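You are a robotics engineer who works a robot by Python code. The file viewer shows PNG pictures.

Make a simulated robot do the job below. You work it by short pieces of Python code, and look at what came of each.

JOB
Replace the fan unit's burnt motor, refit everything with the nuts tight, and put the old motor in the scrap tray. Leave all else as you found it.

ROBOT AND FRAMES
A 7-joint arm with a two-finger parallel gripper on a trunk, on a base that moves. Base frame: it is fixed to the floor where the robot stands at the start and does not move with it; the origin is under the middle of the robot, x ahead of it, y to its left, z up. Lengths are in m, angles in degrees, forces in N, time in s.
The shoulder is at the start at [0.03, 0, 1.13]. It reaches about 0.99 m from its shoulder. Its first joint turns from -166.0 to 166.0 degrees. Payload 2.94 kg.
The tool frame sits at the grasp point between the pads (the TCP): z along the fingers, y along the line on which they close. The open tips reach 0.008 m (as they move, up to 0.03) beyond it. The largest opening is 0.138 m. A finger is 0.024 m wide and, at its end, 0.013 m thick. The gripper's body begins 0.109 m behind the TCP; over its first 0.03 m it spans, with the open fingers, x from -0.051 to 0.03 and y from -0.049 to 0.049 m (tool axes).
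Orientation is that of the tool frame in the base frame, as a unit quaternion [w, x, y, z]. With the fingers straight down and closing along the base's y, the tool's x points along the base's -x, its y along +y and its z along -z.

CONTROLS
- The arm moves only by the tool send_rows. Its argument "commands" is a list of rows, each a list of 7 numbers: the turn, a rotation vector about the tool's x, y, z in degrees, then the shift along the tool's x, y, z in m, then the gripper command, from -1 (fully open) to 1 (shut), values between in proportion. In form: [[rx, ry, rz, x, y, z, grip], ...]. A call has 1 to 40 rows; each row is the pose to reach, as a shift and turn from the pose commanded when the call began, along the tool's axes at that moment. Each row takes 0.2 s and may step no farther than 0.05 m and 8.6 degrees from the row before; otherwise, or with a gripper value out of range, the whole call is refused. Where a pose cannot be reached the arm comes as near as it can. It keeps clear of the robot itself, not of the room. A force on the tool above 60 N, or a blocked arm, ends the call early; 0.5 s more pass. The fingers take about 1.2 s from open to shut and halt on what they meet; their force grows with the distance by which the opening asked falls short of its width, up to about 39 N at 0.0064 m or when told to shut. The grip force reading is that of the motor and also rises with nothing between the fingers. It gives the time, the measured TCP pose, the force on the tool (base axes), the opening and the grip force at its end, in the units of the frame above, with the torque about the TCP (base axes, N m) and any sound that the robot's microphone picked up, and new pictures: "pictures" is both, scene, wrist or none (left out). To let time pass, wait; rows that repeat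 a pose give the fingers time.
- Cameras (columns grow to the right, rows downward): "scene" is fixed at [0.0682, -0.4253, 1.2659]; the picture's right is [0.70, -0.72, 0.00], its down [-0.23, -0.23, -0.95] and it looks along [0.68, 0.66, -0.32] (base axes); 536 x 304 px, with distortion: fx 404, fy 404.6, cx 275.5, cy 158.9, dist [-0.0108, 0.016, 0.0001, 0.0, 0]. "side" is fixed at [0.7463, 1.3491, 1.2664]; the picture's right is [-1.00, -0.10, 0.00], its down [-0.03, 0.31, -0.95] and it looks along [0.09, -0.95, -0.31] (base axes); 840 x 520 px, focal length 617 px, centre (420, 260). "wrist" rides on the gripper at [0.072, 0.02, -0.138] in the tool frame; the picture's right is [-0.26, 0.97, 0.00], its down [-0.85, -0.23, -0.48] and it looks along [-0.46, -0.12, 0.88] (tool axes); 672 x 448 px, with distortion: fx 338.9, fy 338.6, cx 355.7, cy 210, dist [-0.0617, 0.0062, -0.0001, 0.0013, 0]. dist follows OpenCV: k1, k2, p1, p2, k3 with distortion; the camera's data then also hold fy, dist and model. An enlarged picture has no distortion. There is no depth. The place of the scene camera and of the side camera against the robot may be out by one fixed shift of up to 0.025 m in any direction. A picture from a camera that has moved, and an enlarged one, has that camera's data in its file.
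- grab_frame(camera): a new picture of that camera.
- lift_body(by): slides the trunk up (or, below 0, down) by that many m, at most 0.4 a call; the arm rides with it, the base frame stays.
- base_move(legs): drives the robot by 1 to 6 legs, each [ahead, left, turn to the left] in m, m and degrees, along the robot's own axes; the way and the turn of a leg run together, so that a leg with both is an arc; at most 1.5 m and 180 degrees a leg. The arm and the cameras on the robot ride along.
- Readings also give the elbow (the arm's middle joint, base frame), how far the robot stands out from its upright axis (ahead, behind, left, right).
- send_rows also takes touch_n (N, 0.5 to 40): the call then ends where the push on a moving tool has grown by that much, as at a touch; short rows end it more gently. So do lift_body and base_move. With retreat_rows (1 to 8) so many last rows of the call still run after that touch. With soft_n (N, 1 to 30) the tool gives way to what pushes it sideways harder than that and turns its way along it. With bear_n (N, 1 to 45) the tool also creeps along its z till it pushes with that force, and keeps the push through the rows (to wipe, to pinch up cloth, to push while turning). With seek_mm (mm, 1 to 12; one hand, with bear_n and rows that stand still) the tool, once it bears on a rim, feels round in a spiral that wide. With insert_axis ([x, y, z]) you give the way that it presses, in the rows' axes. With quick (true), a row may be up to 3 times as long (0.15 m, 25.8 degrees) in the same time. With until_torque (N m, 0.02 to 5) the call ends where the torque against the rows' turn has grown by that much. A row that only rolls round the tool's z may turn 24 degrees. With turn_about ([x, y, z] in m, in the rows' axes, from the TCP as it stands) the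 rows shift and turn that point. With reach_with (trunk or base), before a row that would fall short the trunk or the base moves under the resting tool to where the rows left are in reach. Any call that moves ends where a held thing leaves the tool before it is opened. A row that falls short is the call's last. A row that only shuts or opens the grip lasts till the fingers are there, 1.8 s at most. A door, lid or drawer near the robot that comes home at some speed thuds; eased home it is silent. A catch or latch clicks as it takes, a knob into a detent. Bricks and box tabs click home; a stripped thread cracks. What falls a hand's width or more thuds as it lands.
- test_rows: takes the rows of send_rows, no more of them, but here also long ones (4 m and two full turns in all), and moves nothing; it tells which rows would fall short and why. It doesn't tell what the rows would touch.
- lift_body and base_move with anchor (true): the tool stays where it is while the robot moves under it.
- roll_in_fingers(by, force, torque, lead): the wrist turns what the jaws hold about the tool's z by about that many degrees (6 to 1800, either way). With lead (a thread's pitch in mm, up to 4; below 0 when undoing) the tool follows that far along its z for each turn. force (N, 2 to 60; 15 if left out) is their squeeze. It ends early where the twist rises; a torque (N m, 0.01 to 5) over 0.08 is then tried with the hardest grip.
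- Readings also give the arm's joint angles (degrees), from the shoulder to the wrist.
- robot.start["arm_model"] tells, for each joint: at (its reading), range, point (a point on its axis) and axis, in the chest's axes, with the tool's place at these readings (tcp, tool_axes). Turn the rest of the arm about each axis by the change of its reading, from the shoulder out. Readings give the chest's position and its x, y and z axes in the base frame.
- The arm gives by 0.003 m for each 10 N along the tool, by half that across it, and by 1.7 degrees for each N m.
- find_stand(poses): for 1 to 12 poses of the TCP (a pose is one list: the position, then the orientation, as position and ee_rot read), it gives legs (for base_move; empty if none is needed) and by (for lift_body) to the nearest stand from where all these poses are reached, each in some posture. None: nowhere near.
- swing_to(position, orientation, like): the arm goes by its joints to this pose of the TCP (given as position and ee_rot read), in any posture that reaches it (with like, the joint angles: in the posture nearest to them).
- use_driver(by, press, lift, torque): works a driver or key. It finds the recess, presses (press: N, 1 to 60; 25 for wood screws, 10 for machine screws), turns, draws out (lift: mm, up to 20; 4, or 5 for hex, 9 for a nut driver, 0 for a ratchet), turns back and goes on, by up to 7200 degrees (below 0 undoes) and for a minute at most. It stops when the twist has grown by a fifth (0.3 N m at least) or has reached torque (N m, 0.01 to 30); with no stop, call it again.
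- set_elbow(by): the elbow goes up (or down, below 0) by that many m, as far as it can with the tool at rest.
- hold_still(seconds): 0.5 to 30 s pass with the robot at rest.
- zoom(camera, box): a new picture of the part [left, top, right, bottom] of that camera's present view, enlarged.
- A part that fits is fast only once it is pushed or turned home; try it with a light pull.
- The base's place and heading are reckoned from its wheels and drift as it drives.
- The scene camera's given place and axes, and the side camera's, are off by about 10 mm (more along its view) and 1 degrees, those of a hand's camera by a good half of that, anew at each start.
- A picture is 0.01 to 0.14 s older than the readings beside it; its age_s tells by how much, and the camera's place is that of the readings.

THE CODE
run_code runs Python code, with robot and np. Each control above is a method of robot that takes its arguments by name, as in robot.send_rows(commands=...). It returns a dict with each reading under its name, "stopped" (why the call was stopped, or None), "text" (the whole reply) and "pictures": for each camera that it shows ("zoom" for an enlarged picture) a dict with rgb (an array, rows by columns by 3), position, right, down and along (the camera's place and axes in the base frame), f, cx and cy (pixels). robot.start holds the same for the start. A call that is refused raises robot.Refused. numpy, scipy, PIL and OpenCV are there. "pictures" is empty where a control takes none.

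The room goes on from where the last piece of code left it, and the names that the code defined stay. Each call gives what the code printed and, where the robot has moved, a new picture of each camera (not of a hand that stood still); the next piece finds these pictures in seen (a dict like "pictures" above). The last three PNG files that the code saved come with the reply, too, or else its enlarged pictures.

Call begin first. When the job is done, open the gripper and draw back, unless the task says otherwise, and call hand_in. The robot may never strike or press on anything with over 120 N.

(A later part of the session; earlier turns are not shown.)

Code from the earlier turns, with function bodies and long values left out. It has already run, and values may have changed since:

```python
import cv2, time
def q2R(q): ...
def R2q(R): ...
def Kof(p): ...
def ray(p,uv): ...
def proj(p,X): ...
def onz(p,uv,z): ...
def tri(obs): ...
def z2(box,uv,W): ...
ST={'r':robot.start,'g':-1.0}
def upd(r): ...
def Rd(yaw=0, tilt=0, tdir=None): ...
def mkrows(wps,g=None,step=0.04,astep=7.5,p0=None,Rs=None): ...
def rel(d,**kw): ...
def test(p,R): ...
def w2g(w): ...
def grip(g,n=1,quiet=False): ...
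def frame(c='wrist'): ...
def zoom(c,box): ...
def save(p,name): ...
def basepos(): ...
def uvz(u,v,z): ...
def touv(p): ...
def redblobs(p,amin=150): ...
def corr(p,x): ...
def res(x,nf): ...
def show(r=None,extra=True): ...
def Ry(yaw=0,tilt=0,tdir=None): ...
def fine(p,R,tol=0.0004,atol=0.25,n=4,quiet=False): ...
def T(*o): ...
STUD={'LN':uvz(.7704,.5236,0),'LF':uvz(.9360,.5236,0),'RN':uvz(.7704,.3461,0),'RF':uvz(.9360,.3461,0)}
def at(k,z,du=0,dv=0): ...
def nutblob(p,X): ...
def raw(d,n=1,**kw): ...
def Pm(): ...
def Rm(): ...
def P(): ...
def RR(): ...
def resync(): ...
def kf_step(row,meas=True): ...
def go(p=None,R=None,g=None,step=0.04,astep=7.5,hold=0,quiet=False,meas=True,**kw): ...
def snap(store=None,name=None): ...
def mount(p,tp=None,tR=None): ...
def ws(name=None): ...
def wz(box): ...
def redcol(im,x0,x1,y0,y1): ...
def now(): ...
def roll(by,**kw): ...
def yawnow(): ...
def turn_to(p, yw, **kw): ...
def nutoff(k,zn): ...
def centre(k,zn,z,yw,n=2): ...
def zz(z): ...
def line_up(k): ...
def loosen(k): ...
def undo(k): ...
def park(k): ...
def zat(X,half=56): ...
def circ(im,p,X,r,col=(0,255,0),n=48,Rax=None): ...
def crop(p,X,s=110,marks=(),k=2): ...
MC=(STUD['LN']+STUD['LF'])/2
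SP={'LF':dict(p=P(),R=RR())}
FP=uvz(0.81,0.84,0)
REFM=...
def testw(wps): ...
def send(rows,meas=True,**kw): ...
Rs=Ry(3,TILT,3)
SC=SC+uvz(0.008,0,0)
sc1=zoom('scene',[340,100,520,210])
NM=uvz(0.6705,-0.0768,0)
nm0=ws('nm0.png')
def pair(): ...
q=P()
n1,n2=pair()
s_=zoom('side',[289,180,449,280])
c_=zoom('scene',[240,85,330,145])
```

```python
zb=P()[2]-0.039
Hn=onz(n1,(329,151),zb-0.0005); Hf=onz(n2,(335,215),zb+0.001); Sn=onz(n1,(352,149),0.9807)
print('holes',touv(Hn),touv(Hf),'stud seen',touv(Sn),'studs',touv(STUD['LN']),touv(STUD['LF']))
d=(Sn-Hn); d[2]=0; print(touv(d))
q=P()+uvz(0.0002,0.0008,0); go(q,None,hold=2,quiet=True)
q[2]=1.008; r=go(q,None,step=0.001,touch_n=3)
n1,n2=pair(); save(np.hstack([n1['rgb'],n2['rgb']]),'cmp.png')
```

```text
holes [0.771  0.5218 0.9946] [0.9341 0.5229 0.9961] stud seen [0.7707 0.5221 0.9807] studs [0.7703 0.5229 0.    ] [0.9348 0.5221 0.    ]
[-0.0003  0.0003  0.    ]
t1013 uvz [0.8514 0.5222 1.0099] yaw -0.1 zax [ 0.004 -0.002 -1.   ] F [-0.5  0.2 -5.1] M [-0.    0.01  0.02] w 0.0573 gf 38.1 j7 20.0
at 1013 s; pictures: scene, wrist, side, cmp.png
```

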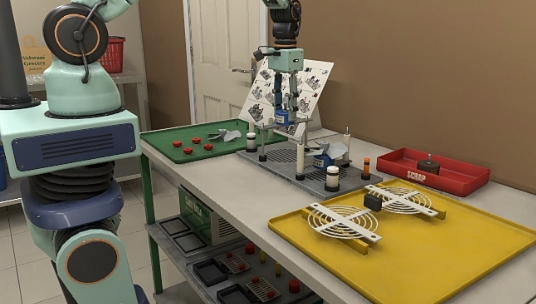

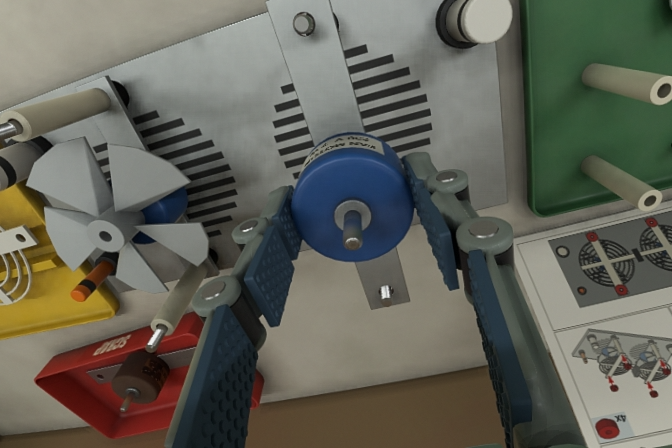

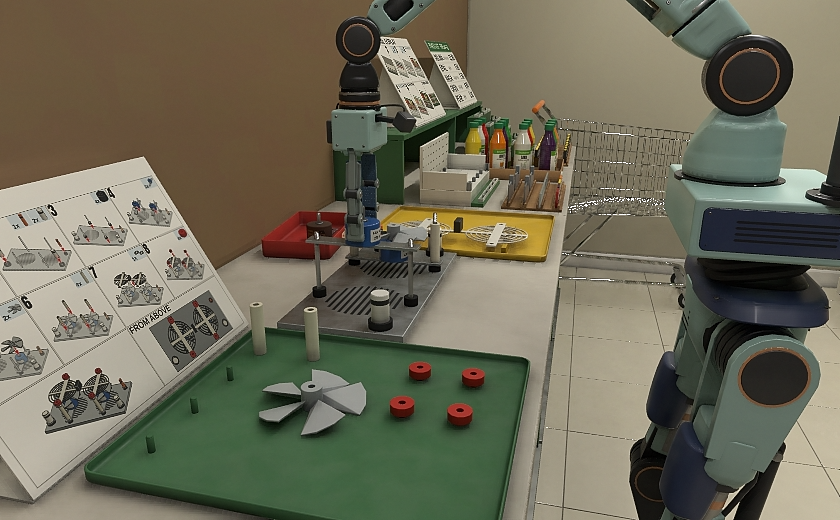

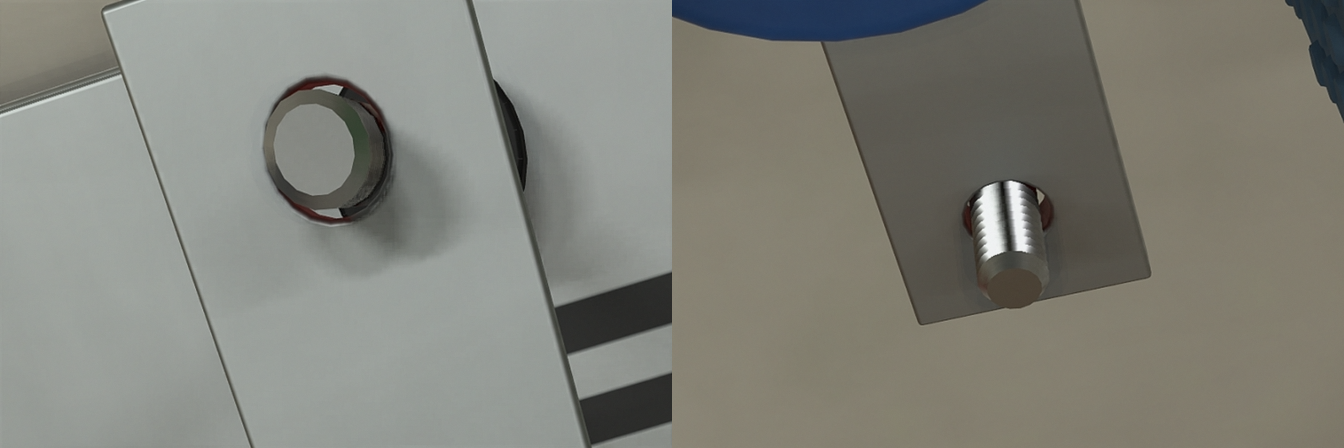

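```python
for z in (0.97,0.935):
    q=P(); q[2]=z; r=go(q,None,step=0.003,touch_n=4,hold=2)
    if r['stopped']: break
if not r['stopped']:
    q=P(); q[2]=0.915; r=go(q,None,step=0.001,touch_n=5)
    r=rel([0,0,-0.001],hold=3,meas=False)
s_=zoom('side',[299,235,439,322])
```

```text
t1016 uvz [0.8523 0.5232 0.9704] yaw -0.1 zax [ 0.004 -0.002 -1.   ] F [ 1.1  0.9 -4.7] M [-0.    0.02  0.03] w 0.0573 gf 37.5 j7 21.9 
    mean force [-0.13  0.   -4.65]
t1019 uvz [0.8519 0.5236 0.9341] yaw -0.1 zax [ 0.004 -0.002 -1.   ] F [-0.3 -0.6 -4. ] M [-0.03  0.01  0.  ] w 0.0573 gf 38.7 j7 22.4 
    mean force [-0.05  0.02 -4.17]
t1023 uvz [0.8514 0.5237 0.9257] yaw -0.1 zax [ 0.004 -0.002 -1.   ] F [ 0.1  0.  -3.1] M [ 0.02 -0.01 -0.07] w 0.0573 gf 38.6 j7 22.6 | STOP: stopped in row 14: the force on the tool changed by as much as was asked; the commanded pose now lies on the row's line, as far along as the tool got
t1023 uvz [0.8526 0.5215 0.9251] yaw -0.1 zax [ 0.004 -0.004 -1.   ] F [ 0.7 -0.7 -2.7] M [-0.02 -0.1   0.  ] w 0.0573 gf 38.7 j7 22.6 
    mean force [ 1.1   0.03 -2.38]
at 1023 s; pictures: scene, wrist, side, 786_zoom.png
```

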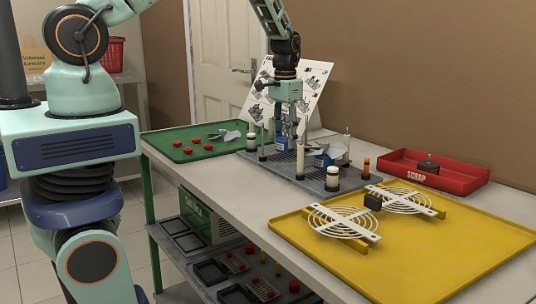

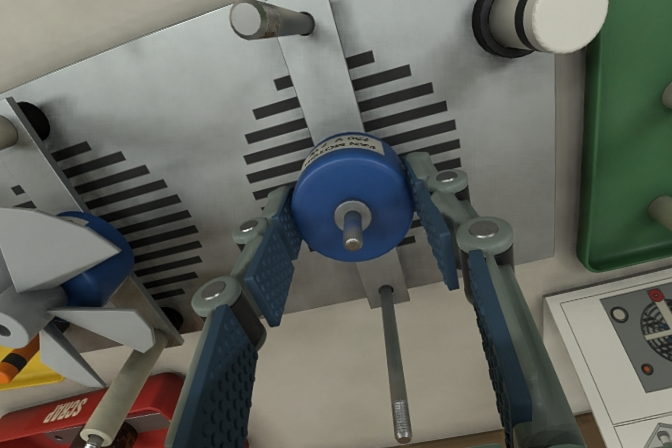

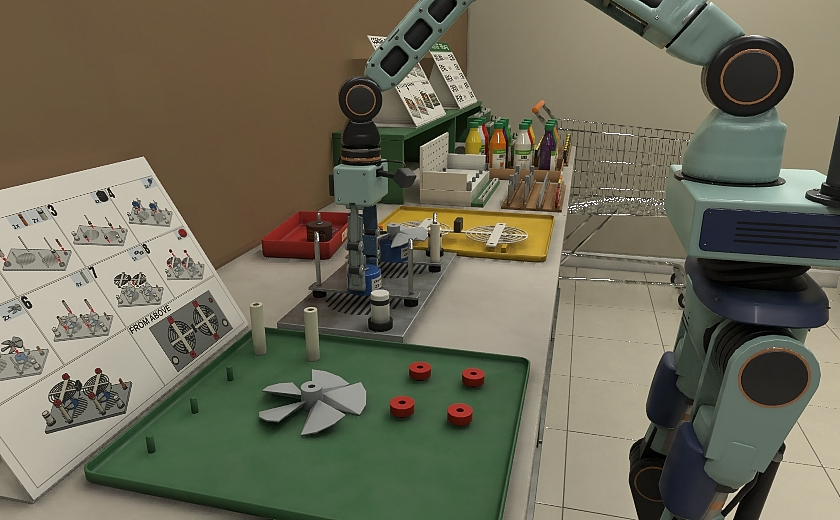

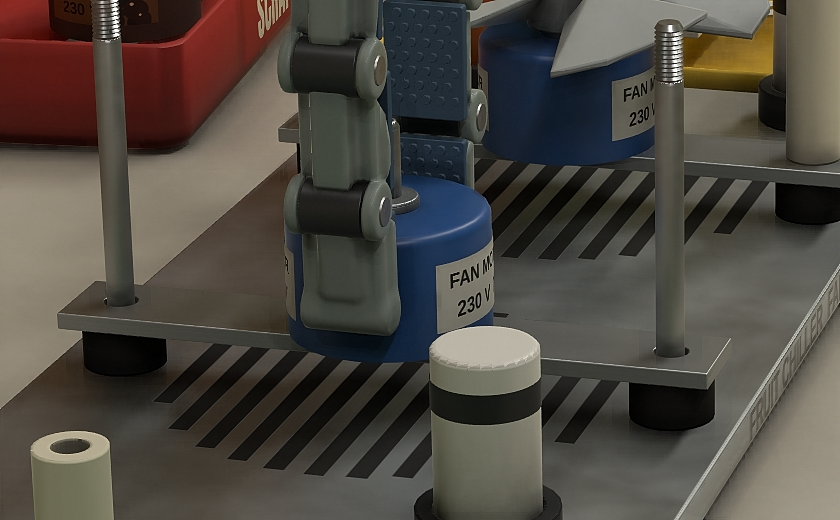

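```python
r=rel([0,0,-0.001],hold=3,meas=False)
grip(w2g(0.055),quiet=True); grip(w2g(0.076),quiet=True)
go(MC+zz(0.97),Ry(0),step=0.012,quiet=True)
s_=zoom('side',[299,215,439,302])
SH=[];row=[]
X=MC+zz(0.9445)
for yw in (0,90,-90):
    q=MC+zz(1.025); 
    if yw==0: go(q,Ry(0),g=w2g(0.045),quiet=True)
    turn_to(q,yw); upd(robot.hold_still(seconds=0.5))
    z=zat(X); im,c=crop(z,X,s=100,marks=[(X,0.0025)]); SH.append(c); row.append(im)
save(np.hstack(row),'shaft.png'); save(s_,'s.png')
turn_to(MC+zz(1.04),0)
go(FP+zz(1.04),Ry(0),quiet=True)
go(FP+zz(0.925),Ry(0),g=w2g(0.038),step=0.02)
fp3=wz([270,120,430,240]); save(fp3,'fp3.png')
```

```text
t1024 uvz [0.8525 0.5215 0.9251] yaw -0.1 zax [ 0.004 -0.002 -1.   ] F [-0.2  0.4 -0.4] M [ 0.   -0.03  0.  ] w 0.0573 gf 38.5 j7 22.6 
    mean force [ 0.06 -0.15  0.  ]
t1046 uvz [0.8093 0.8398 0.9249] yaw -0.1 zax [ 0.    -0.004 -1.   ] F [ 0.   0.6 -1. ] M [ 0.01  0.   -0.02] w 0.0379 gf 0.0 j7 48.4
at 1046 s; pictures: scene, wrist, side, shaft.png, s.png, fp3.png
```

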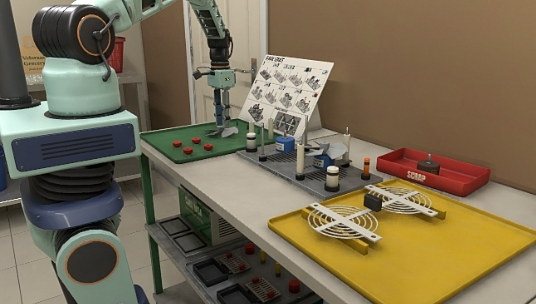

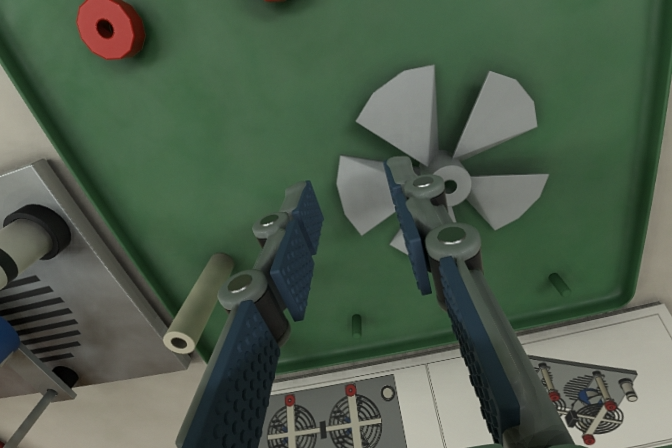

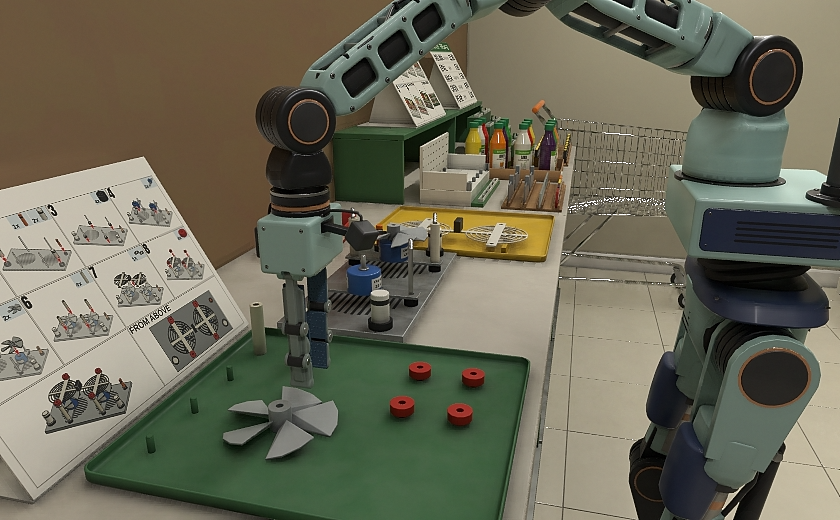

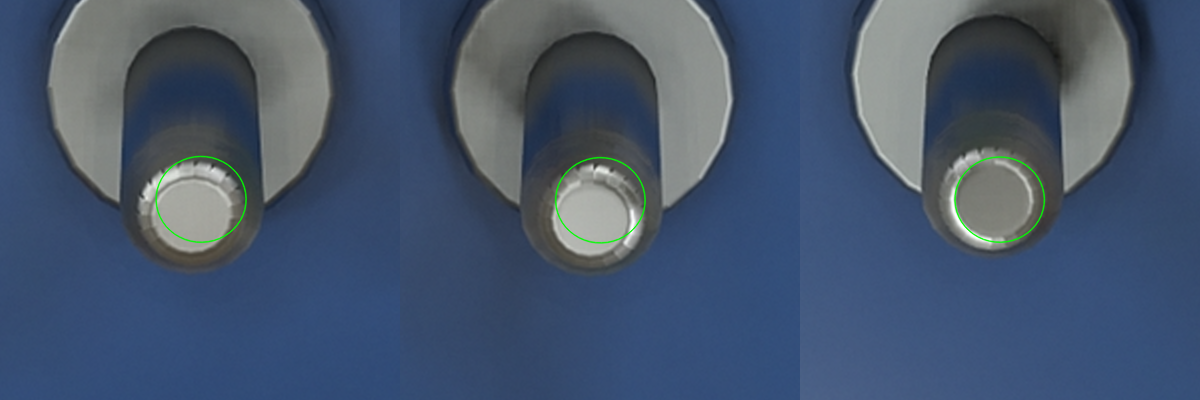

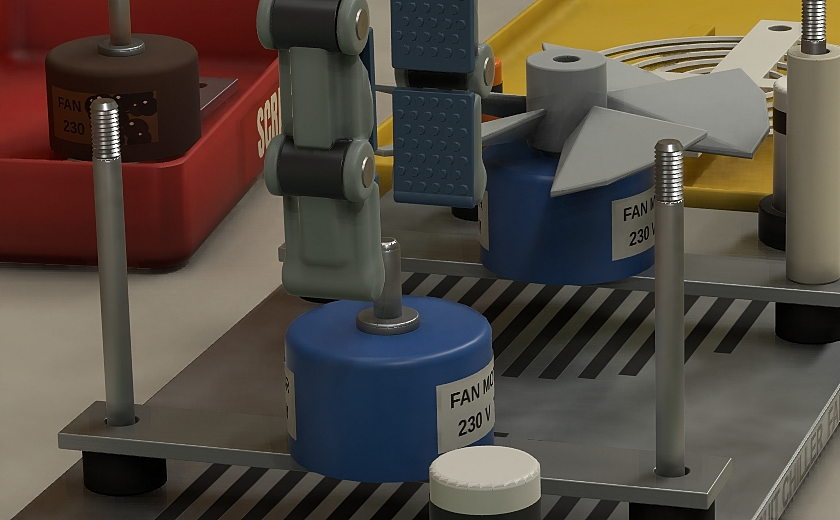

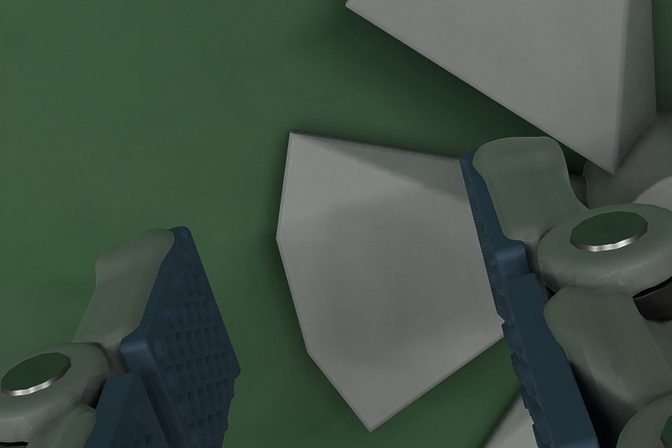

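```python
SHAFT,e=tri(list(zip(SH,[(191,216),(192,219),(194,202)]))); print('shaft',touv(SHAFT),e)
a=zoom('side',[200,340,400,470])
go(FP+zz(0.97),Ry(0),step=0.01)
p1=ws('p1.png'); upd(robot.hold_still(seconds=4)); p2=ws()
b=zoom('side',[200,340,400,470]); save(np.vstack([a['rgb'],b['rgb']]),'ab.png')
print(np.abs(cv2.GaussianBlur(p1['rgb'].astype(float),(5,5),0)-cv2.GaussianBlur(p2['rgb'].astype(float),(5,5),0)).max())
```

```text
shaft [0.8527 0.5226 0.9465] [0.7, 0.4, 0.6]
t1047 uvz [0.8097 0.8398 0.9688] yaw -0.1 zax [ 0.    -0.004 -1.   ] F [ 0.1 -0.3 -0.1] M [ 0.01  0.   -0.01] w 0.0379 gf 0.1 j7 47.9 
18.94140625
at 1052 s; pictures: scene, wrist, side, p1.png, ab.png
```

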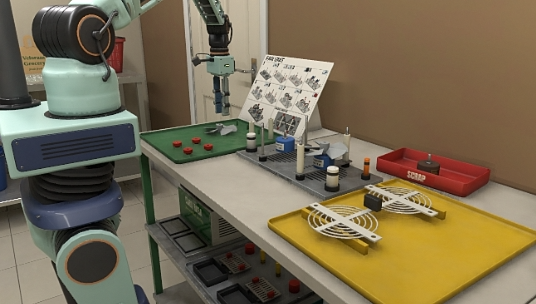

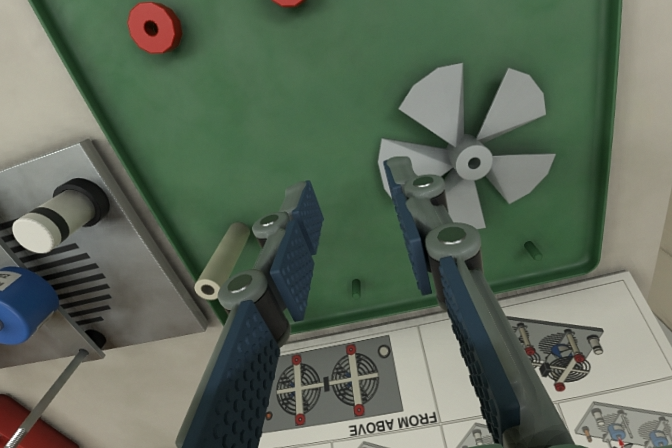

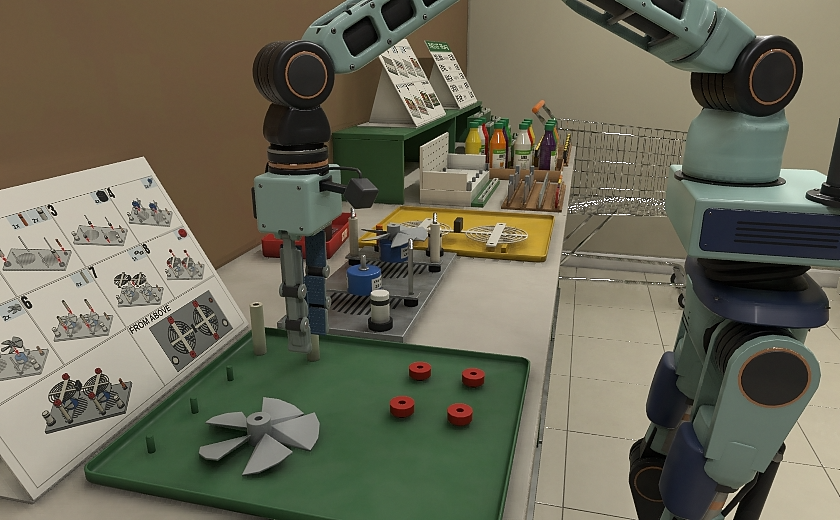

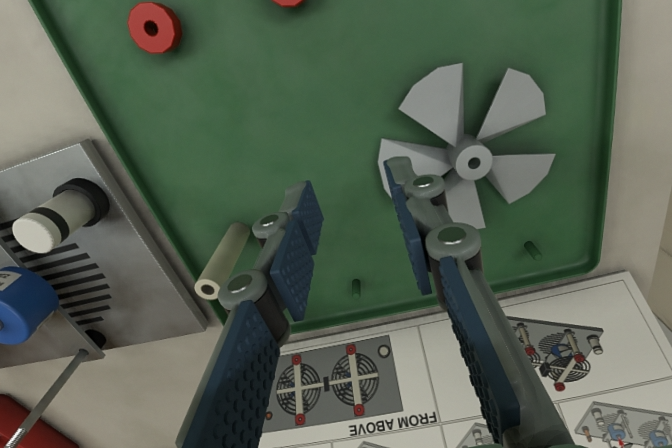

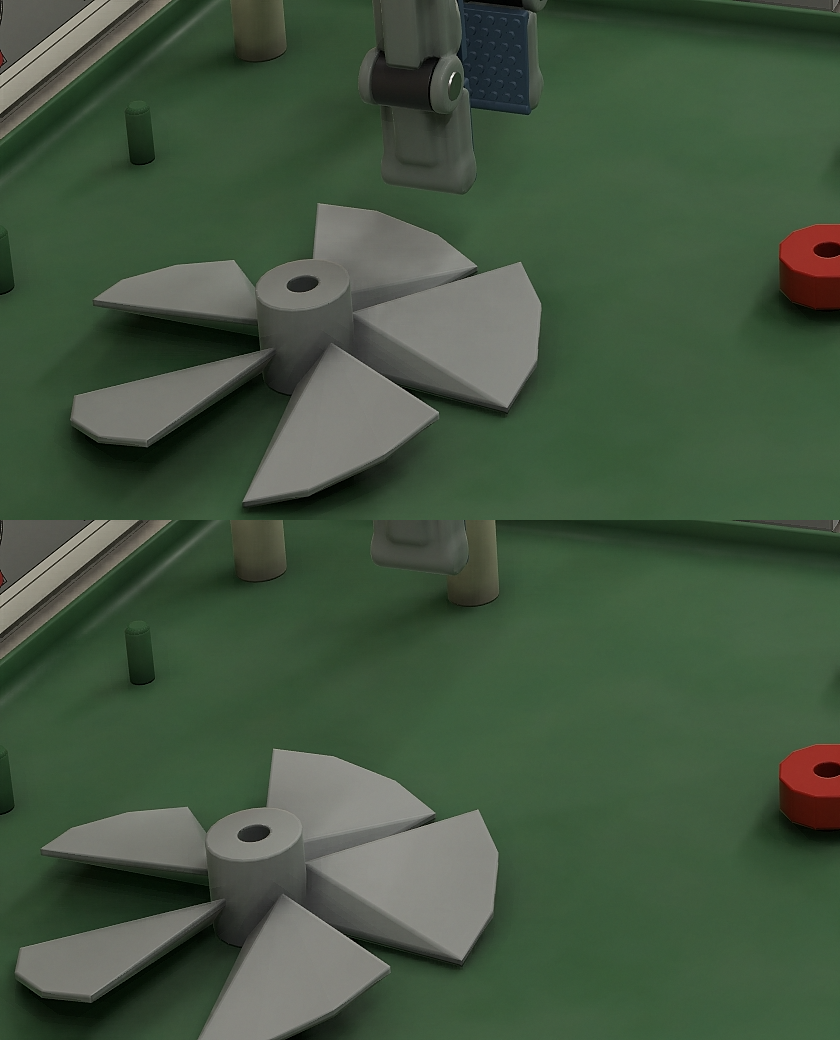

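```python
X=onz(p2,(474,163),0.882); print(touv(X))
z=zat(X,60); im,c=crop(z,X,s=130,marks=[(X,0.013),(X,0.0045)]); save(im,'chk.png')
for zt in (0.96,0.903): print(test([X[0],X[1],zt],Ry(0)))
print(touv(ST['r']['chest position']))
```

```text
[0.8387 0.9198 0.882 ]
would fall short: row 1 (row 1: the arm is stretched; short by 0.003 m and 0.0 degrees; no clear posture reaches the last pose from here; it does with the base 0.1 m ahead and 0.0 to the left; it does with the tool turned by [9.0, -12.0, 0.0] degrees about the base axes; with reach_with the robot looks for a place from which the rows are in reach)
would fall short: row 2 (row 2: the arm is stretched; short by 0.005 m and 0.0 degrees; no clear posture reaches the last pose from here; it does with the base 0.1 m ahead and 0.0 to the left; it does with the tool turned by [9.0, -12.0, 0.0] degrees about the base axes; with reach_with the robot looks for a place from which the rows are in reach)
[0.2703 0.4488 1.2335]
at 1052 s; pictures: scene, wrist, side, chk.png
```

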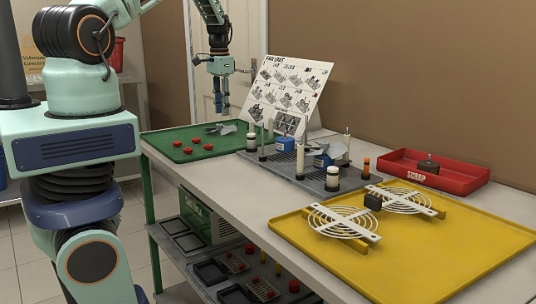

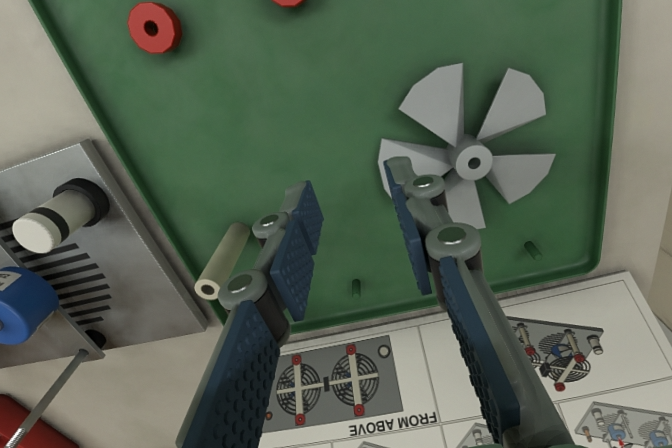

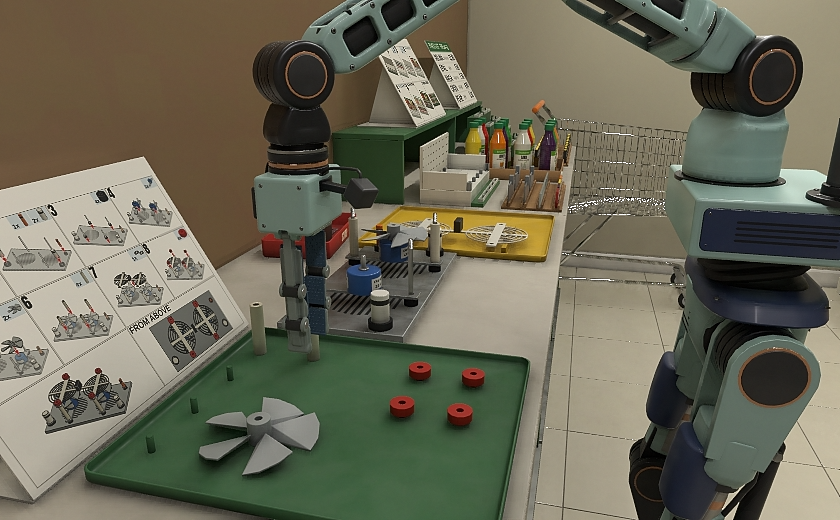

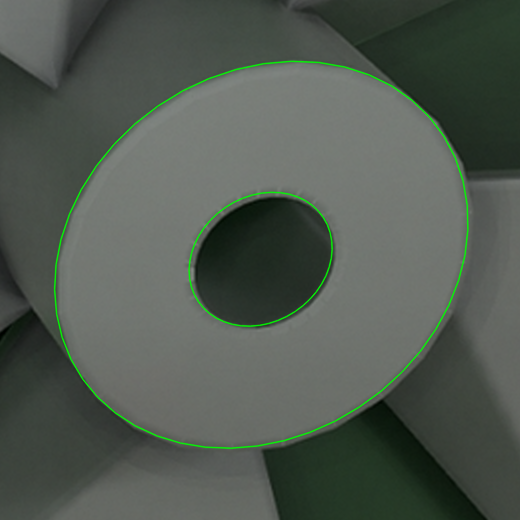

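```python
FP2=X.copy(); FP2[2]=0
Rf=Ry(41,5,41); FG=FP2+zz(0.8742)-0.0295*Rf[:,2]
print(testw([(FG+zz(0.06),Rf),(FG,Rf)]))
go(FG+zz(0.06),Rf,step=0.02); 
go(FG+zz(0.025),Rf,step=0.01,hold=2); print(ST['r']['joint angles'])
upd(robot.hold_still(seconds=2))
X=FP2+zz(0.882); z=zat(X,60); im,c=crop(z,X,s=160,marks=[(X,0.013),(X,0.0045)]); save(im,'chk.png')
```

```text
every row is in reach
t1054 uvz [0.8386 0.9188 0.9641] yaw 41.2 zax [ 0.066  0.053 -0.996] F [-0.3  0.3 -0.6] M [-0.05 -0.02  0.  ] w 0.0379 gf 0.1 j7 9.2 
t1055 uvz [0.8363 0.9191 0.9291] yaw 41.0 zax [ 0.066  0.057 -0.996] F [-0.6 -0.4  0. ] M [ 0.    0.   -0.04] w 0.0379 gf 0.0 j7 9.5 
    mean force [-0.1  -0.15  0.31]
[-33.0, 74.6, 25.3, 40.5, -27.2, 63.7, 9.5]
at 1057 s; pictures: scene, wrist, side, chk.png
```

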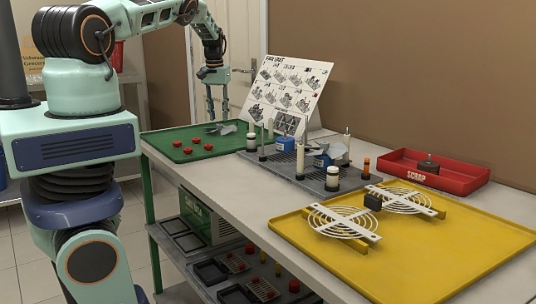

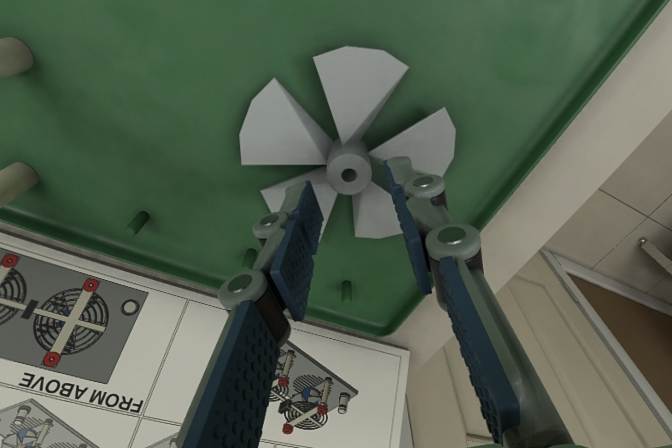

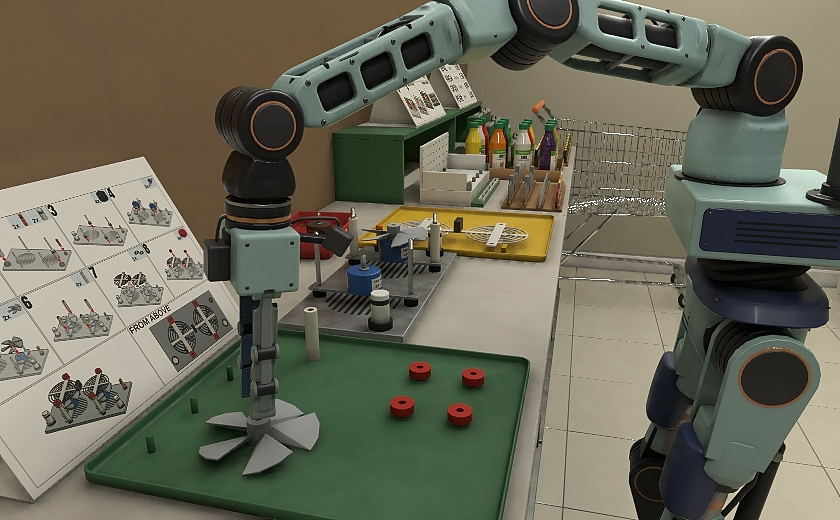

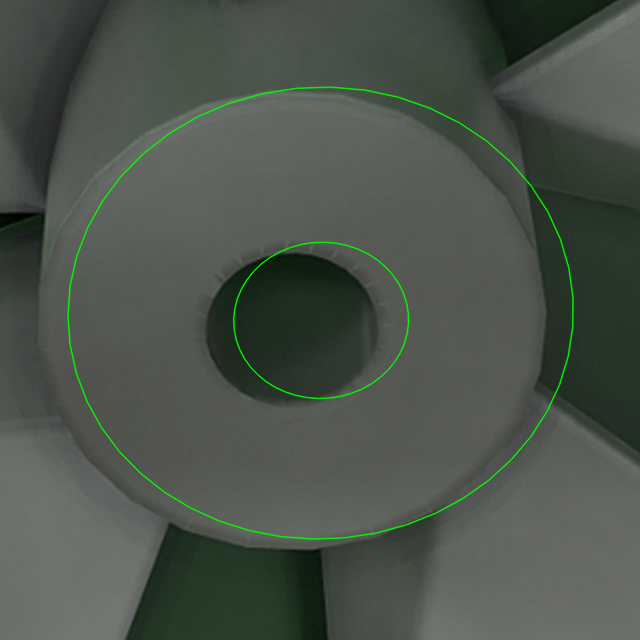

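```python
X=onz(c,(292,329),0.882); print(touv(X))
FP2=X.copy(); FP2[2]=0; FG=FP2+zz(0.8742)-0.0295*Rf[:,2]
go(FG+zz(0.015),Rf,step=0.005,quiet=True)
r=go(FG,Rf,step=0.0015,touch_n=2.5)
z=zat(X,60); im,c=crop(z,X,s=160,marks=[(X,0.013),(X,0.0045)])
grip(1.0)
FANG=dict(p=P(),R=RR())
z=zat(X,60); im2,c2=crop(z,X,s=160,marks=[(X,0.013),(X,0.0045)])
go(FG+zz(0.04),Rf,step=0.008,hold=2)
z3=mount(zoom('wrist',[290,150,410,230]),FANG['p'],FANG['R']); im3,c3=crop(z3,X,s=160,marks=[(X,0.013),(X,0.0045)])
save(np.hstack([im,im2,im3]),'chk.png')
```

```text
[0.8398 0.9186 0.882 ]
t1060 uvz [0.8372 0.9176 0.9031] yaw 41.0 zax [ 0.066  0.057 -0.996] F [0.2 0.1 1. ] M [-0.01 -0.01  0.  ] w 0.0379 gf 0.0 j7 9.2 
t1061 uvz [0.8372 0.9176 0.9032] yaw 41.0 zax [ 0.066  0.057 -0.996] F [ 0.6 -0.2  0.3] M [-0.03  0.01  0.01] w 0.0258 gf 38.7 j7 9.2 
    mean force [-0.02 -0.18 -0.08]
t1063 uvz [0.8372 0.9175 0.9444] yaw 41.0 zax [ 0.065  0.059 -0.996] F [-0.3  0.2 -0.3] M [ 0.   -0.01  0.02] w 0.0258 gf 39.2 j7 9.2 
    mean force [ 0.28  0.5  -0.61]
at 1063 s; pictures: scene, wrist, side, chk.png
```

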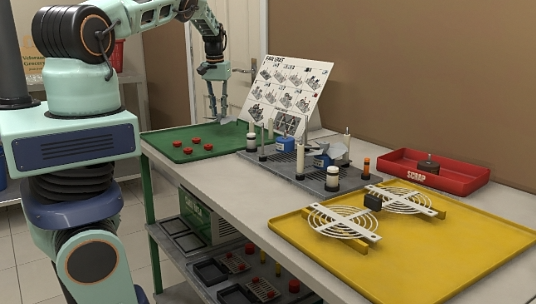

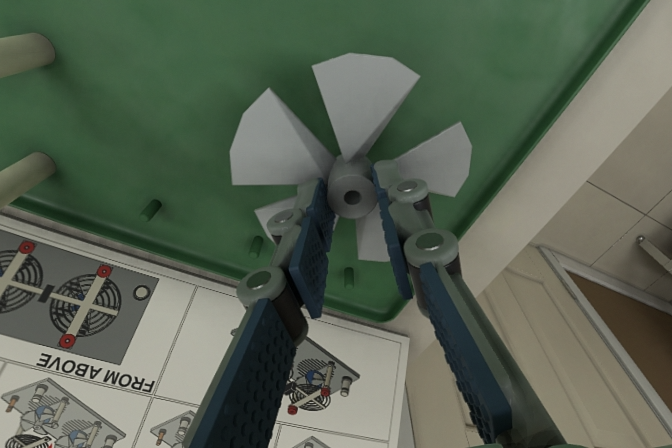

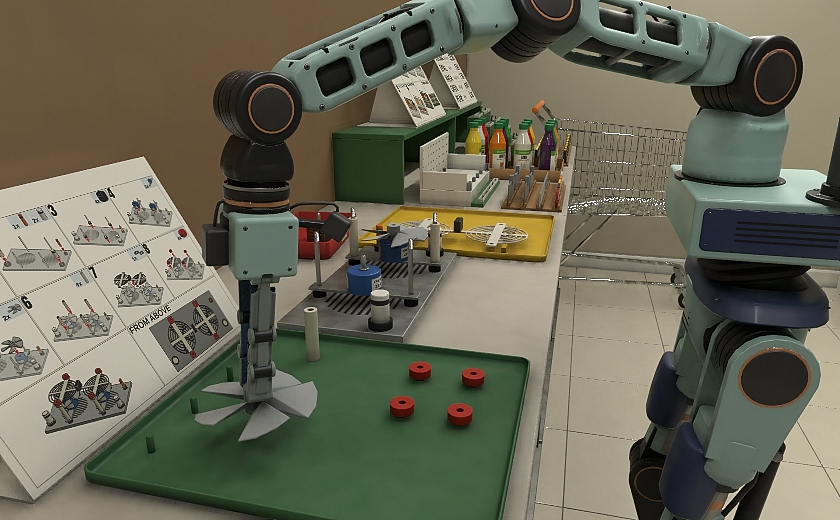

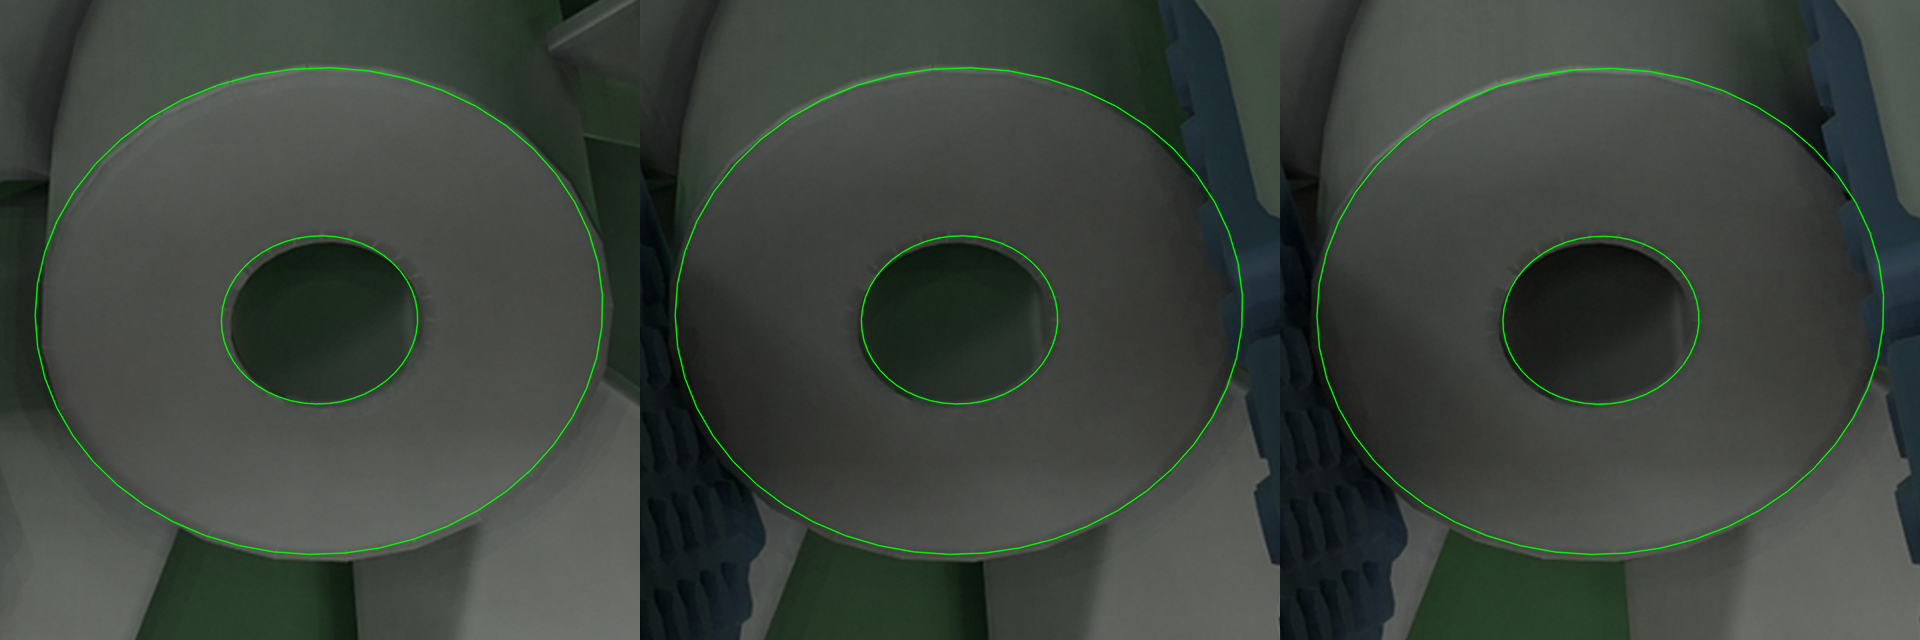

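```python
Xh=onz(c3,(316,323),0.882); OFFH=FANG['p']-Xh; print(touv(OFFH)); RF_=FANG['R']
go(uvz(0.80,0.87,0.98),RF_,step=0.02,quiet=True)
go(uvz(0.80,0.84,1.07),RF_,step=0.025,quiet=True)
SA=SHAFT.copy(); SA[2]=0
go(SA+OFFH+zz(1.045),RF_,step=0.025,quiet=True)
go(SA+OFFH+zz(1.0),RF_,step=0.01,quiet=True)
go(SA+OFFH+zz(0.988),RF_,step=0.004,touch_n=3,hold=2)
s_=zoom('side',[299,200,439,287]); c_=zoom('scene',[245,95,335,155]); w_=wz([296,120,408,230])
```

```text
[-0.0022 -0.0014  0.0215]
t1071 uvz [0.8502 0.5213 1.0085] yaw 41.0 zax [ 0.066  0.057 -0.996] F [-0.2  0.2 -0.1] M [-0.02 -0.03 -0.01] w 0.0258 gf 39.4 j7 -17.2 
    mean force [-0.35  0.2  -0.36]
at 1071 s; pictures: scene, wrist, side, 841_zoom.png, 842_zoom.png, 843_zoom.png
```

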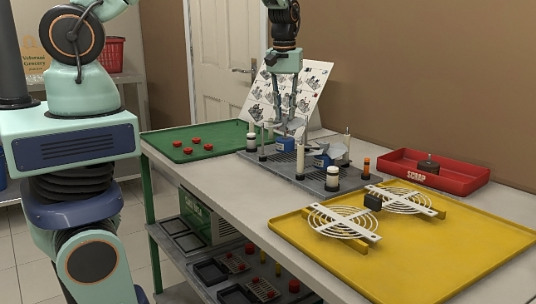

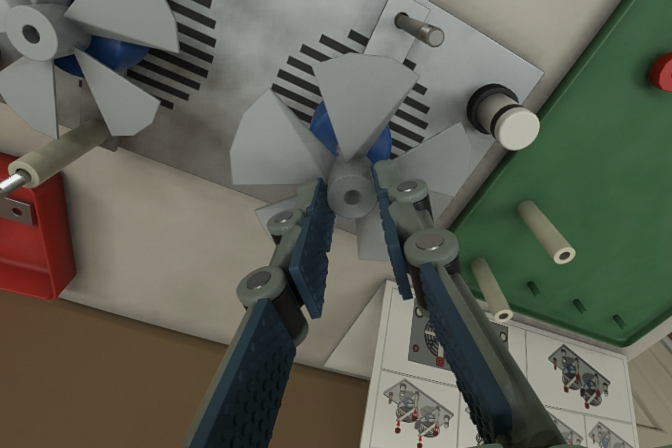

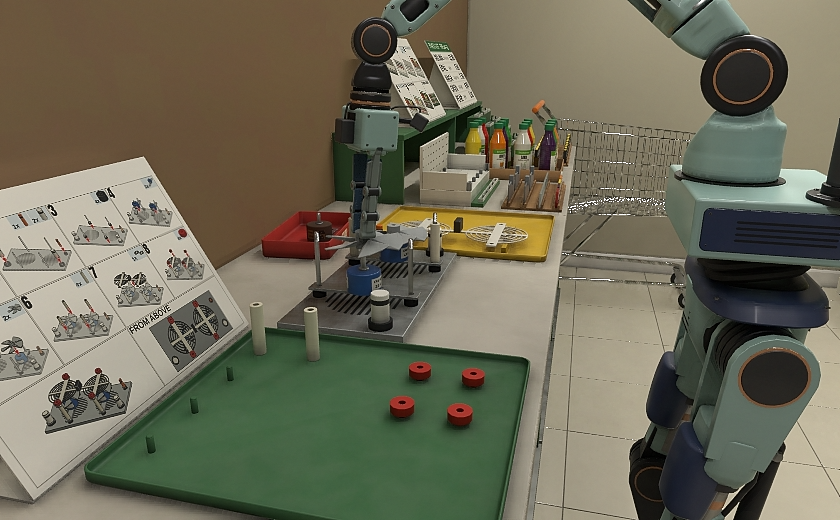

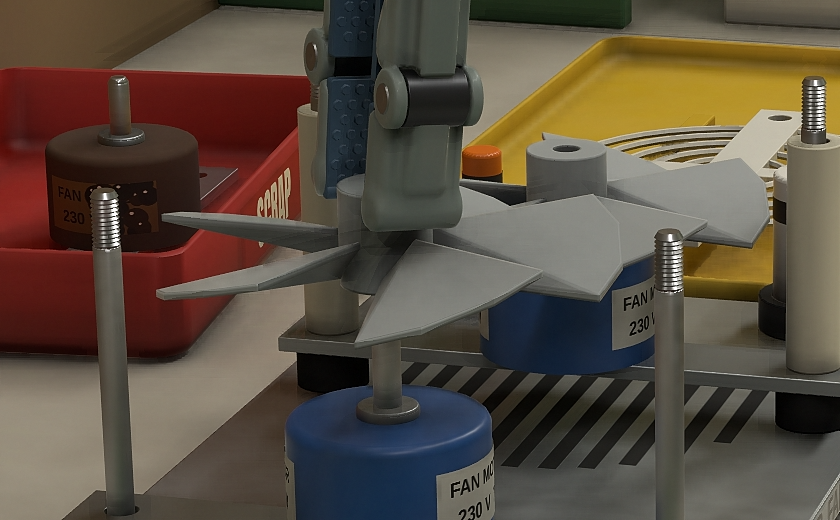

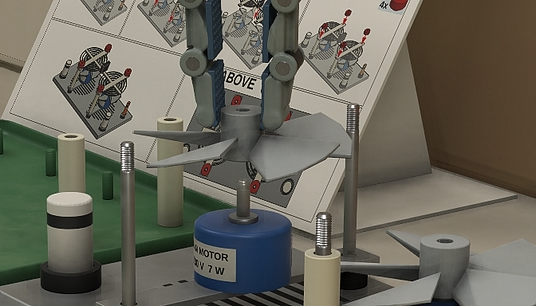

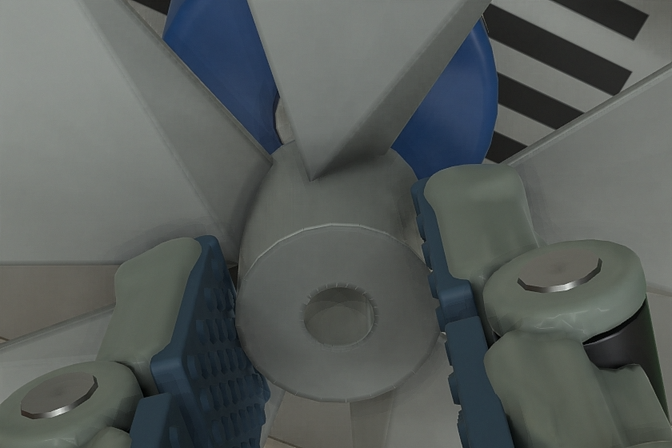

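```python
r=go(SA+OFFH+zz(0.9765),RF_,step=0.003,touch_n=3)
r=go(SA+OFFH+zz(0.946),RF_,step=0.001,touch_n=3)
upd(robot.hold_still(seconds=1)); show(); print('hub top',P()[2]-OFFH[2])
s_=zoom('side',[299,215,439,302]); w_=wz([296,150,408,230])
```

```text
t1072 uvz [0.8498 0.5208 0.9973] yaw 41.0 zax [ 0.066  0.057 -0.996] F [-0.1 -0.2 -0.4] M [-0.01  0.01  0.  ] w 0.0258 gf 38.3 j7 -17.0 
t1079 uvz [0.8515 0.5209 0.9727] yaw 41.0 zax [ 0.068  0.058 -0.996] F [ 0.7  0.5 -0.4] M [-0.01 -0.03  0.02] w 0.0258 gf 39.2 j7 -16.2 | STOP: stopped in row 29: the force on the tool changed by as much as was asked; the commanded pose now lies on the row's line, as far along as the tool got
t1080 uvz [0.8515 0.5209 0.9727] yaw 41.0 zax [ 0.066  0.057 -0.996] F [ 1.3 -0.1 -0.1] M [ 0.   -0.01  0.  ] w 0.0258 gf 38.3 j7 -16.2 
    mean force [0.42 0.1  0.15]
hub top 0.9511905028516302
at 1080 s; pictures: scene, wrist, side, 848_zoom.png, 849_zoom.png
```

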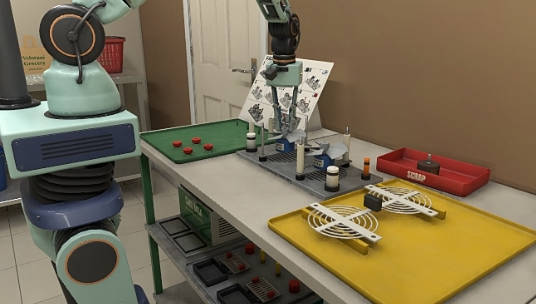

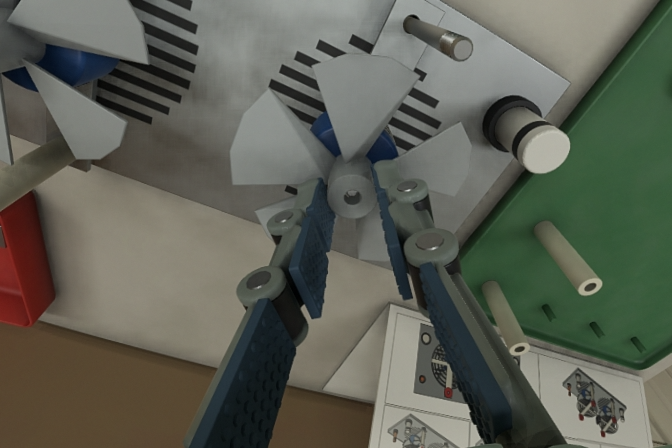

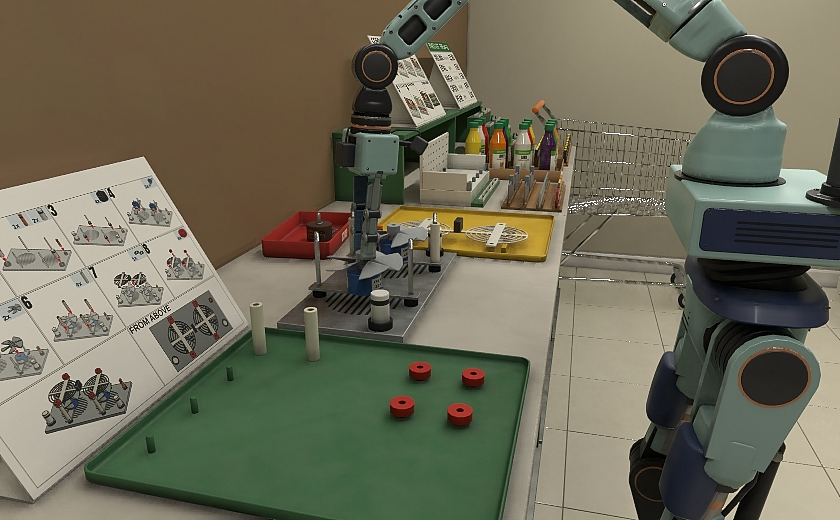

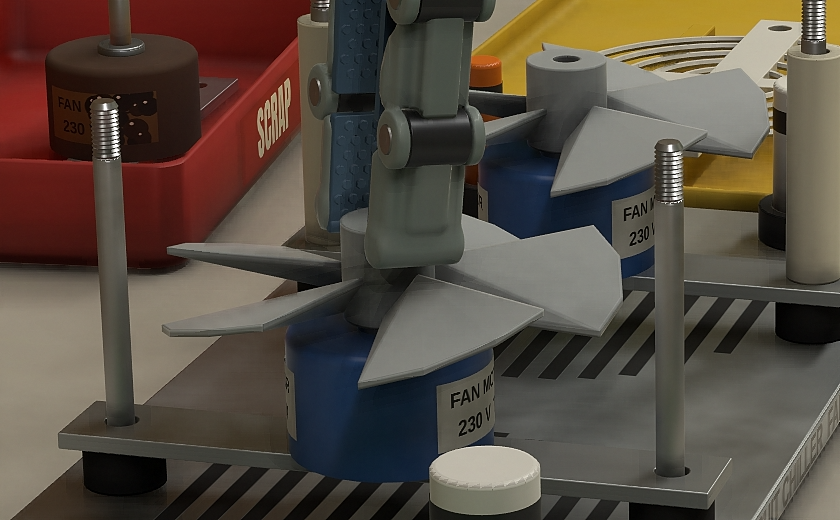

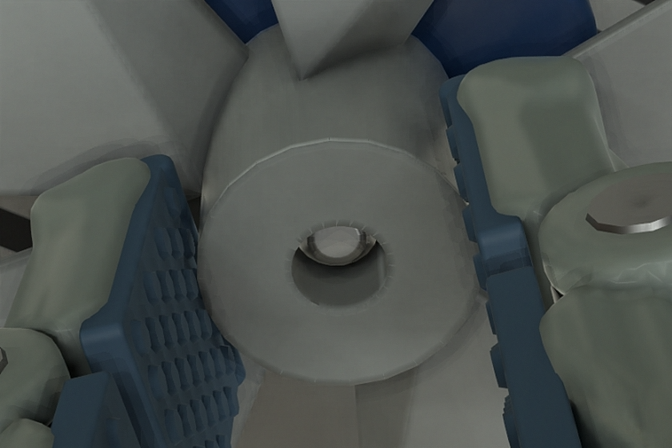

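```python
r=rel([0,0,-0.002],step=0.001,hold=3,meas=False)
r=rel([0,0,0.002],step=0.001,hold=1,meas=False,quiet=True)
grip(w2g(0.025),quiet=True); grip(w2g(0.042),quiet=True)
q=P(); q[2]=1.04; go(q,None,step=0.012,quiet=True)
s_=zoom('side',[299,215,439,302]); save(s_,'s.png')
PS=SP['LF']['park'].copy(); PS[2]=0; print(touv(SP['LF']['park']),touv(SP['LN']['park']))
go(uvz(0.91,0.72,1.04),Ry(0),g=w2g(0.036),quiet=True)
go(PS+zz(0.985),Ry(0),step=0.02,quiet=True)
go(PS+zz(0.972),Ry(0),step=0.005,hold=3)
X=PS+zz(0.931); z=zat(X,60); im,c=crop(z,X,s=130,marks=[(X,0.009),(X,0.0047)]); save(im,'chk.png')
```

```text
t1081 uvz [0.8514 0.5208 0.9727] yaw 41.0 zax [ 0.068  0.058 -0.996] F [0.1 0.  4.4] M [-0.01 -0.01 -0.03] w 0.0258 gf 39.0 j7 -16.2 
    mean force [-0.54  0.16  4.22]
[0.9411 0.7256 0.937 ] [0.8595 0.7249 0.9382]
t1089 uvz [0.9408 0.726  0.9722] yaw -0.1 zax [ 0.  0. -1.] F [ 0.2 -0.5  0.1] M [ 0.01 -0.03  0.  ] w 0.036 gf 0.1 j7 28.2 
    mean force [ 0.21 -0.22 -0.41]
at 1089 s; pictures: scene, wrist, side, s.png, chk.png
```

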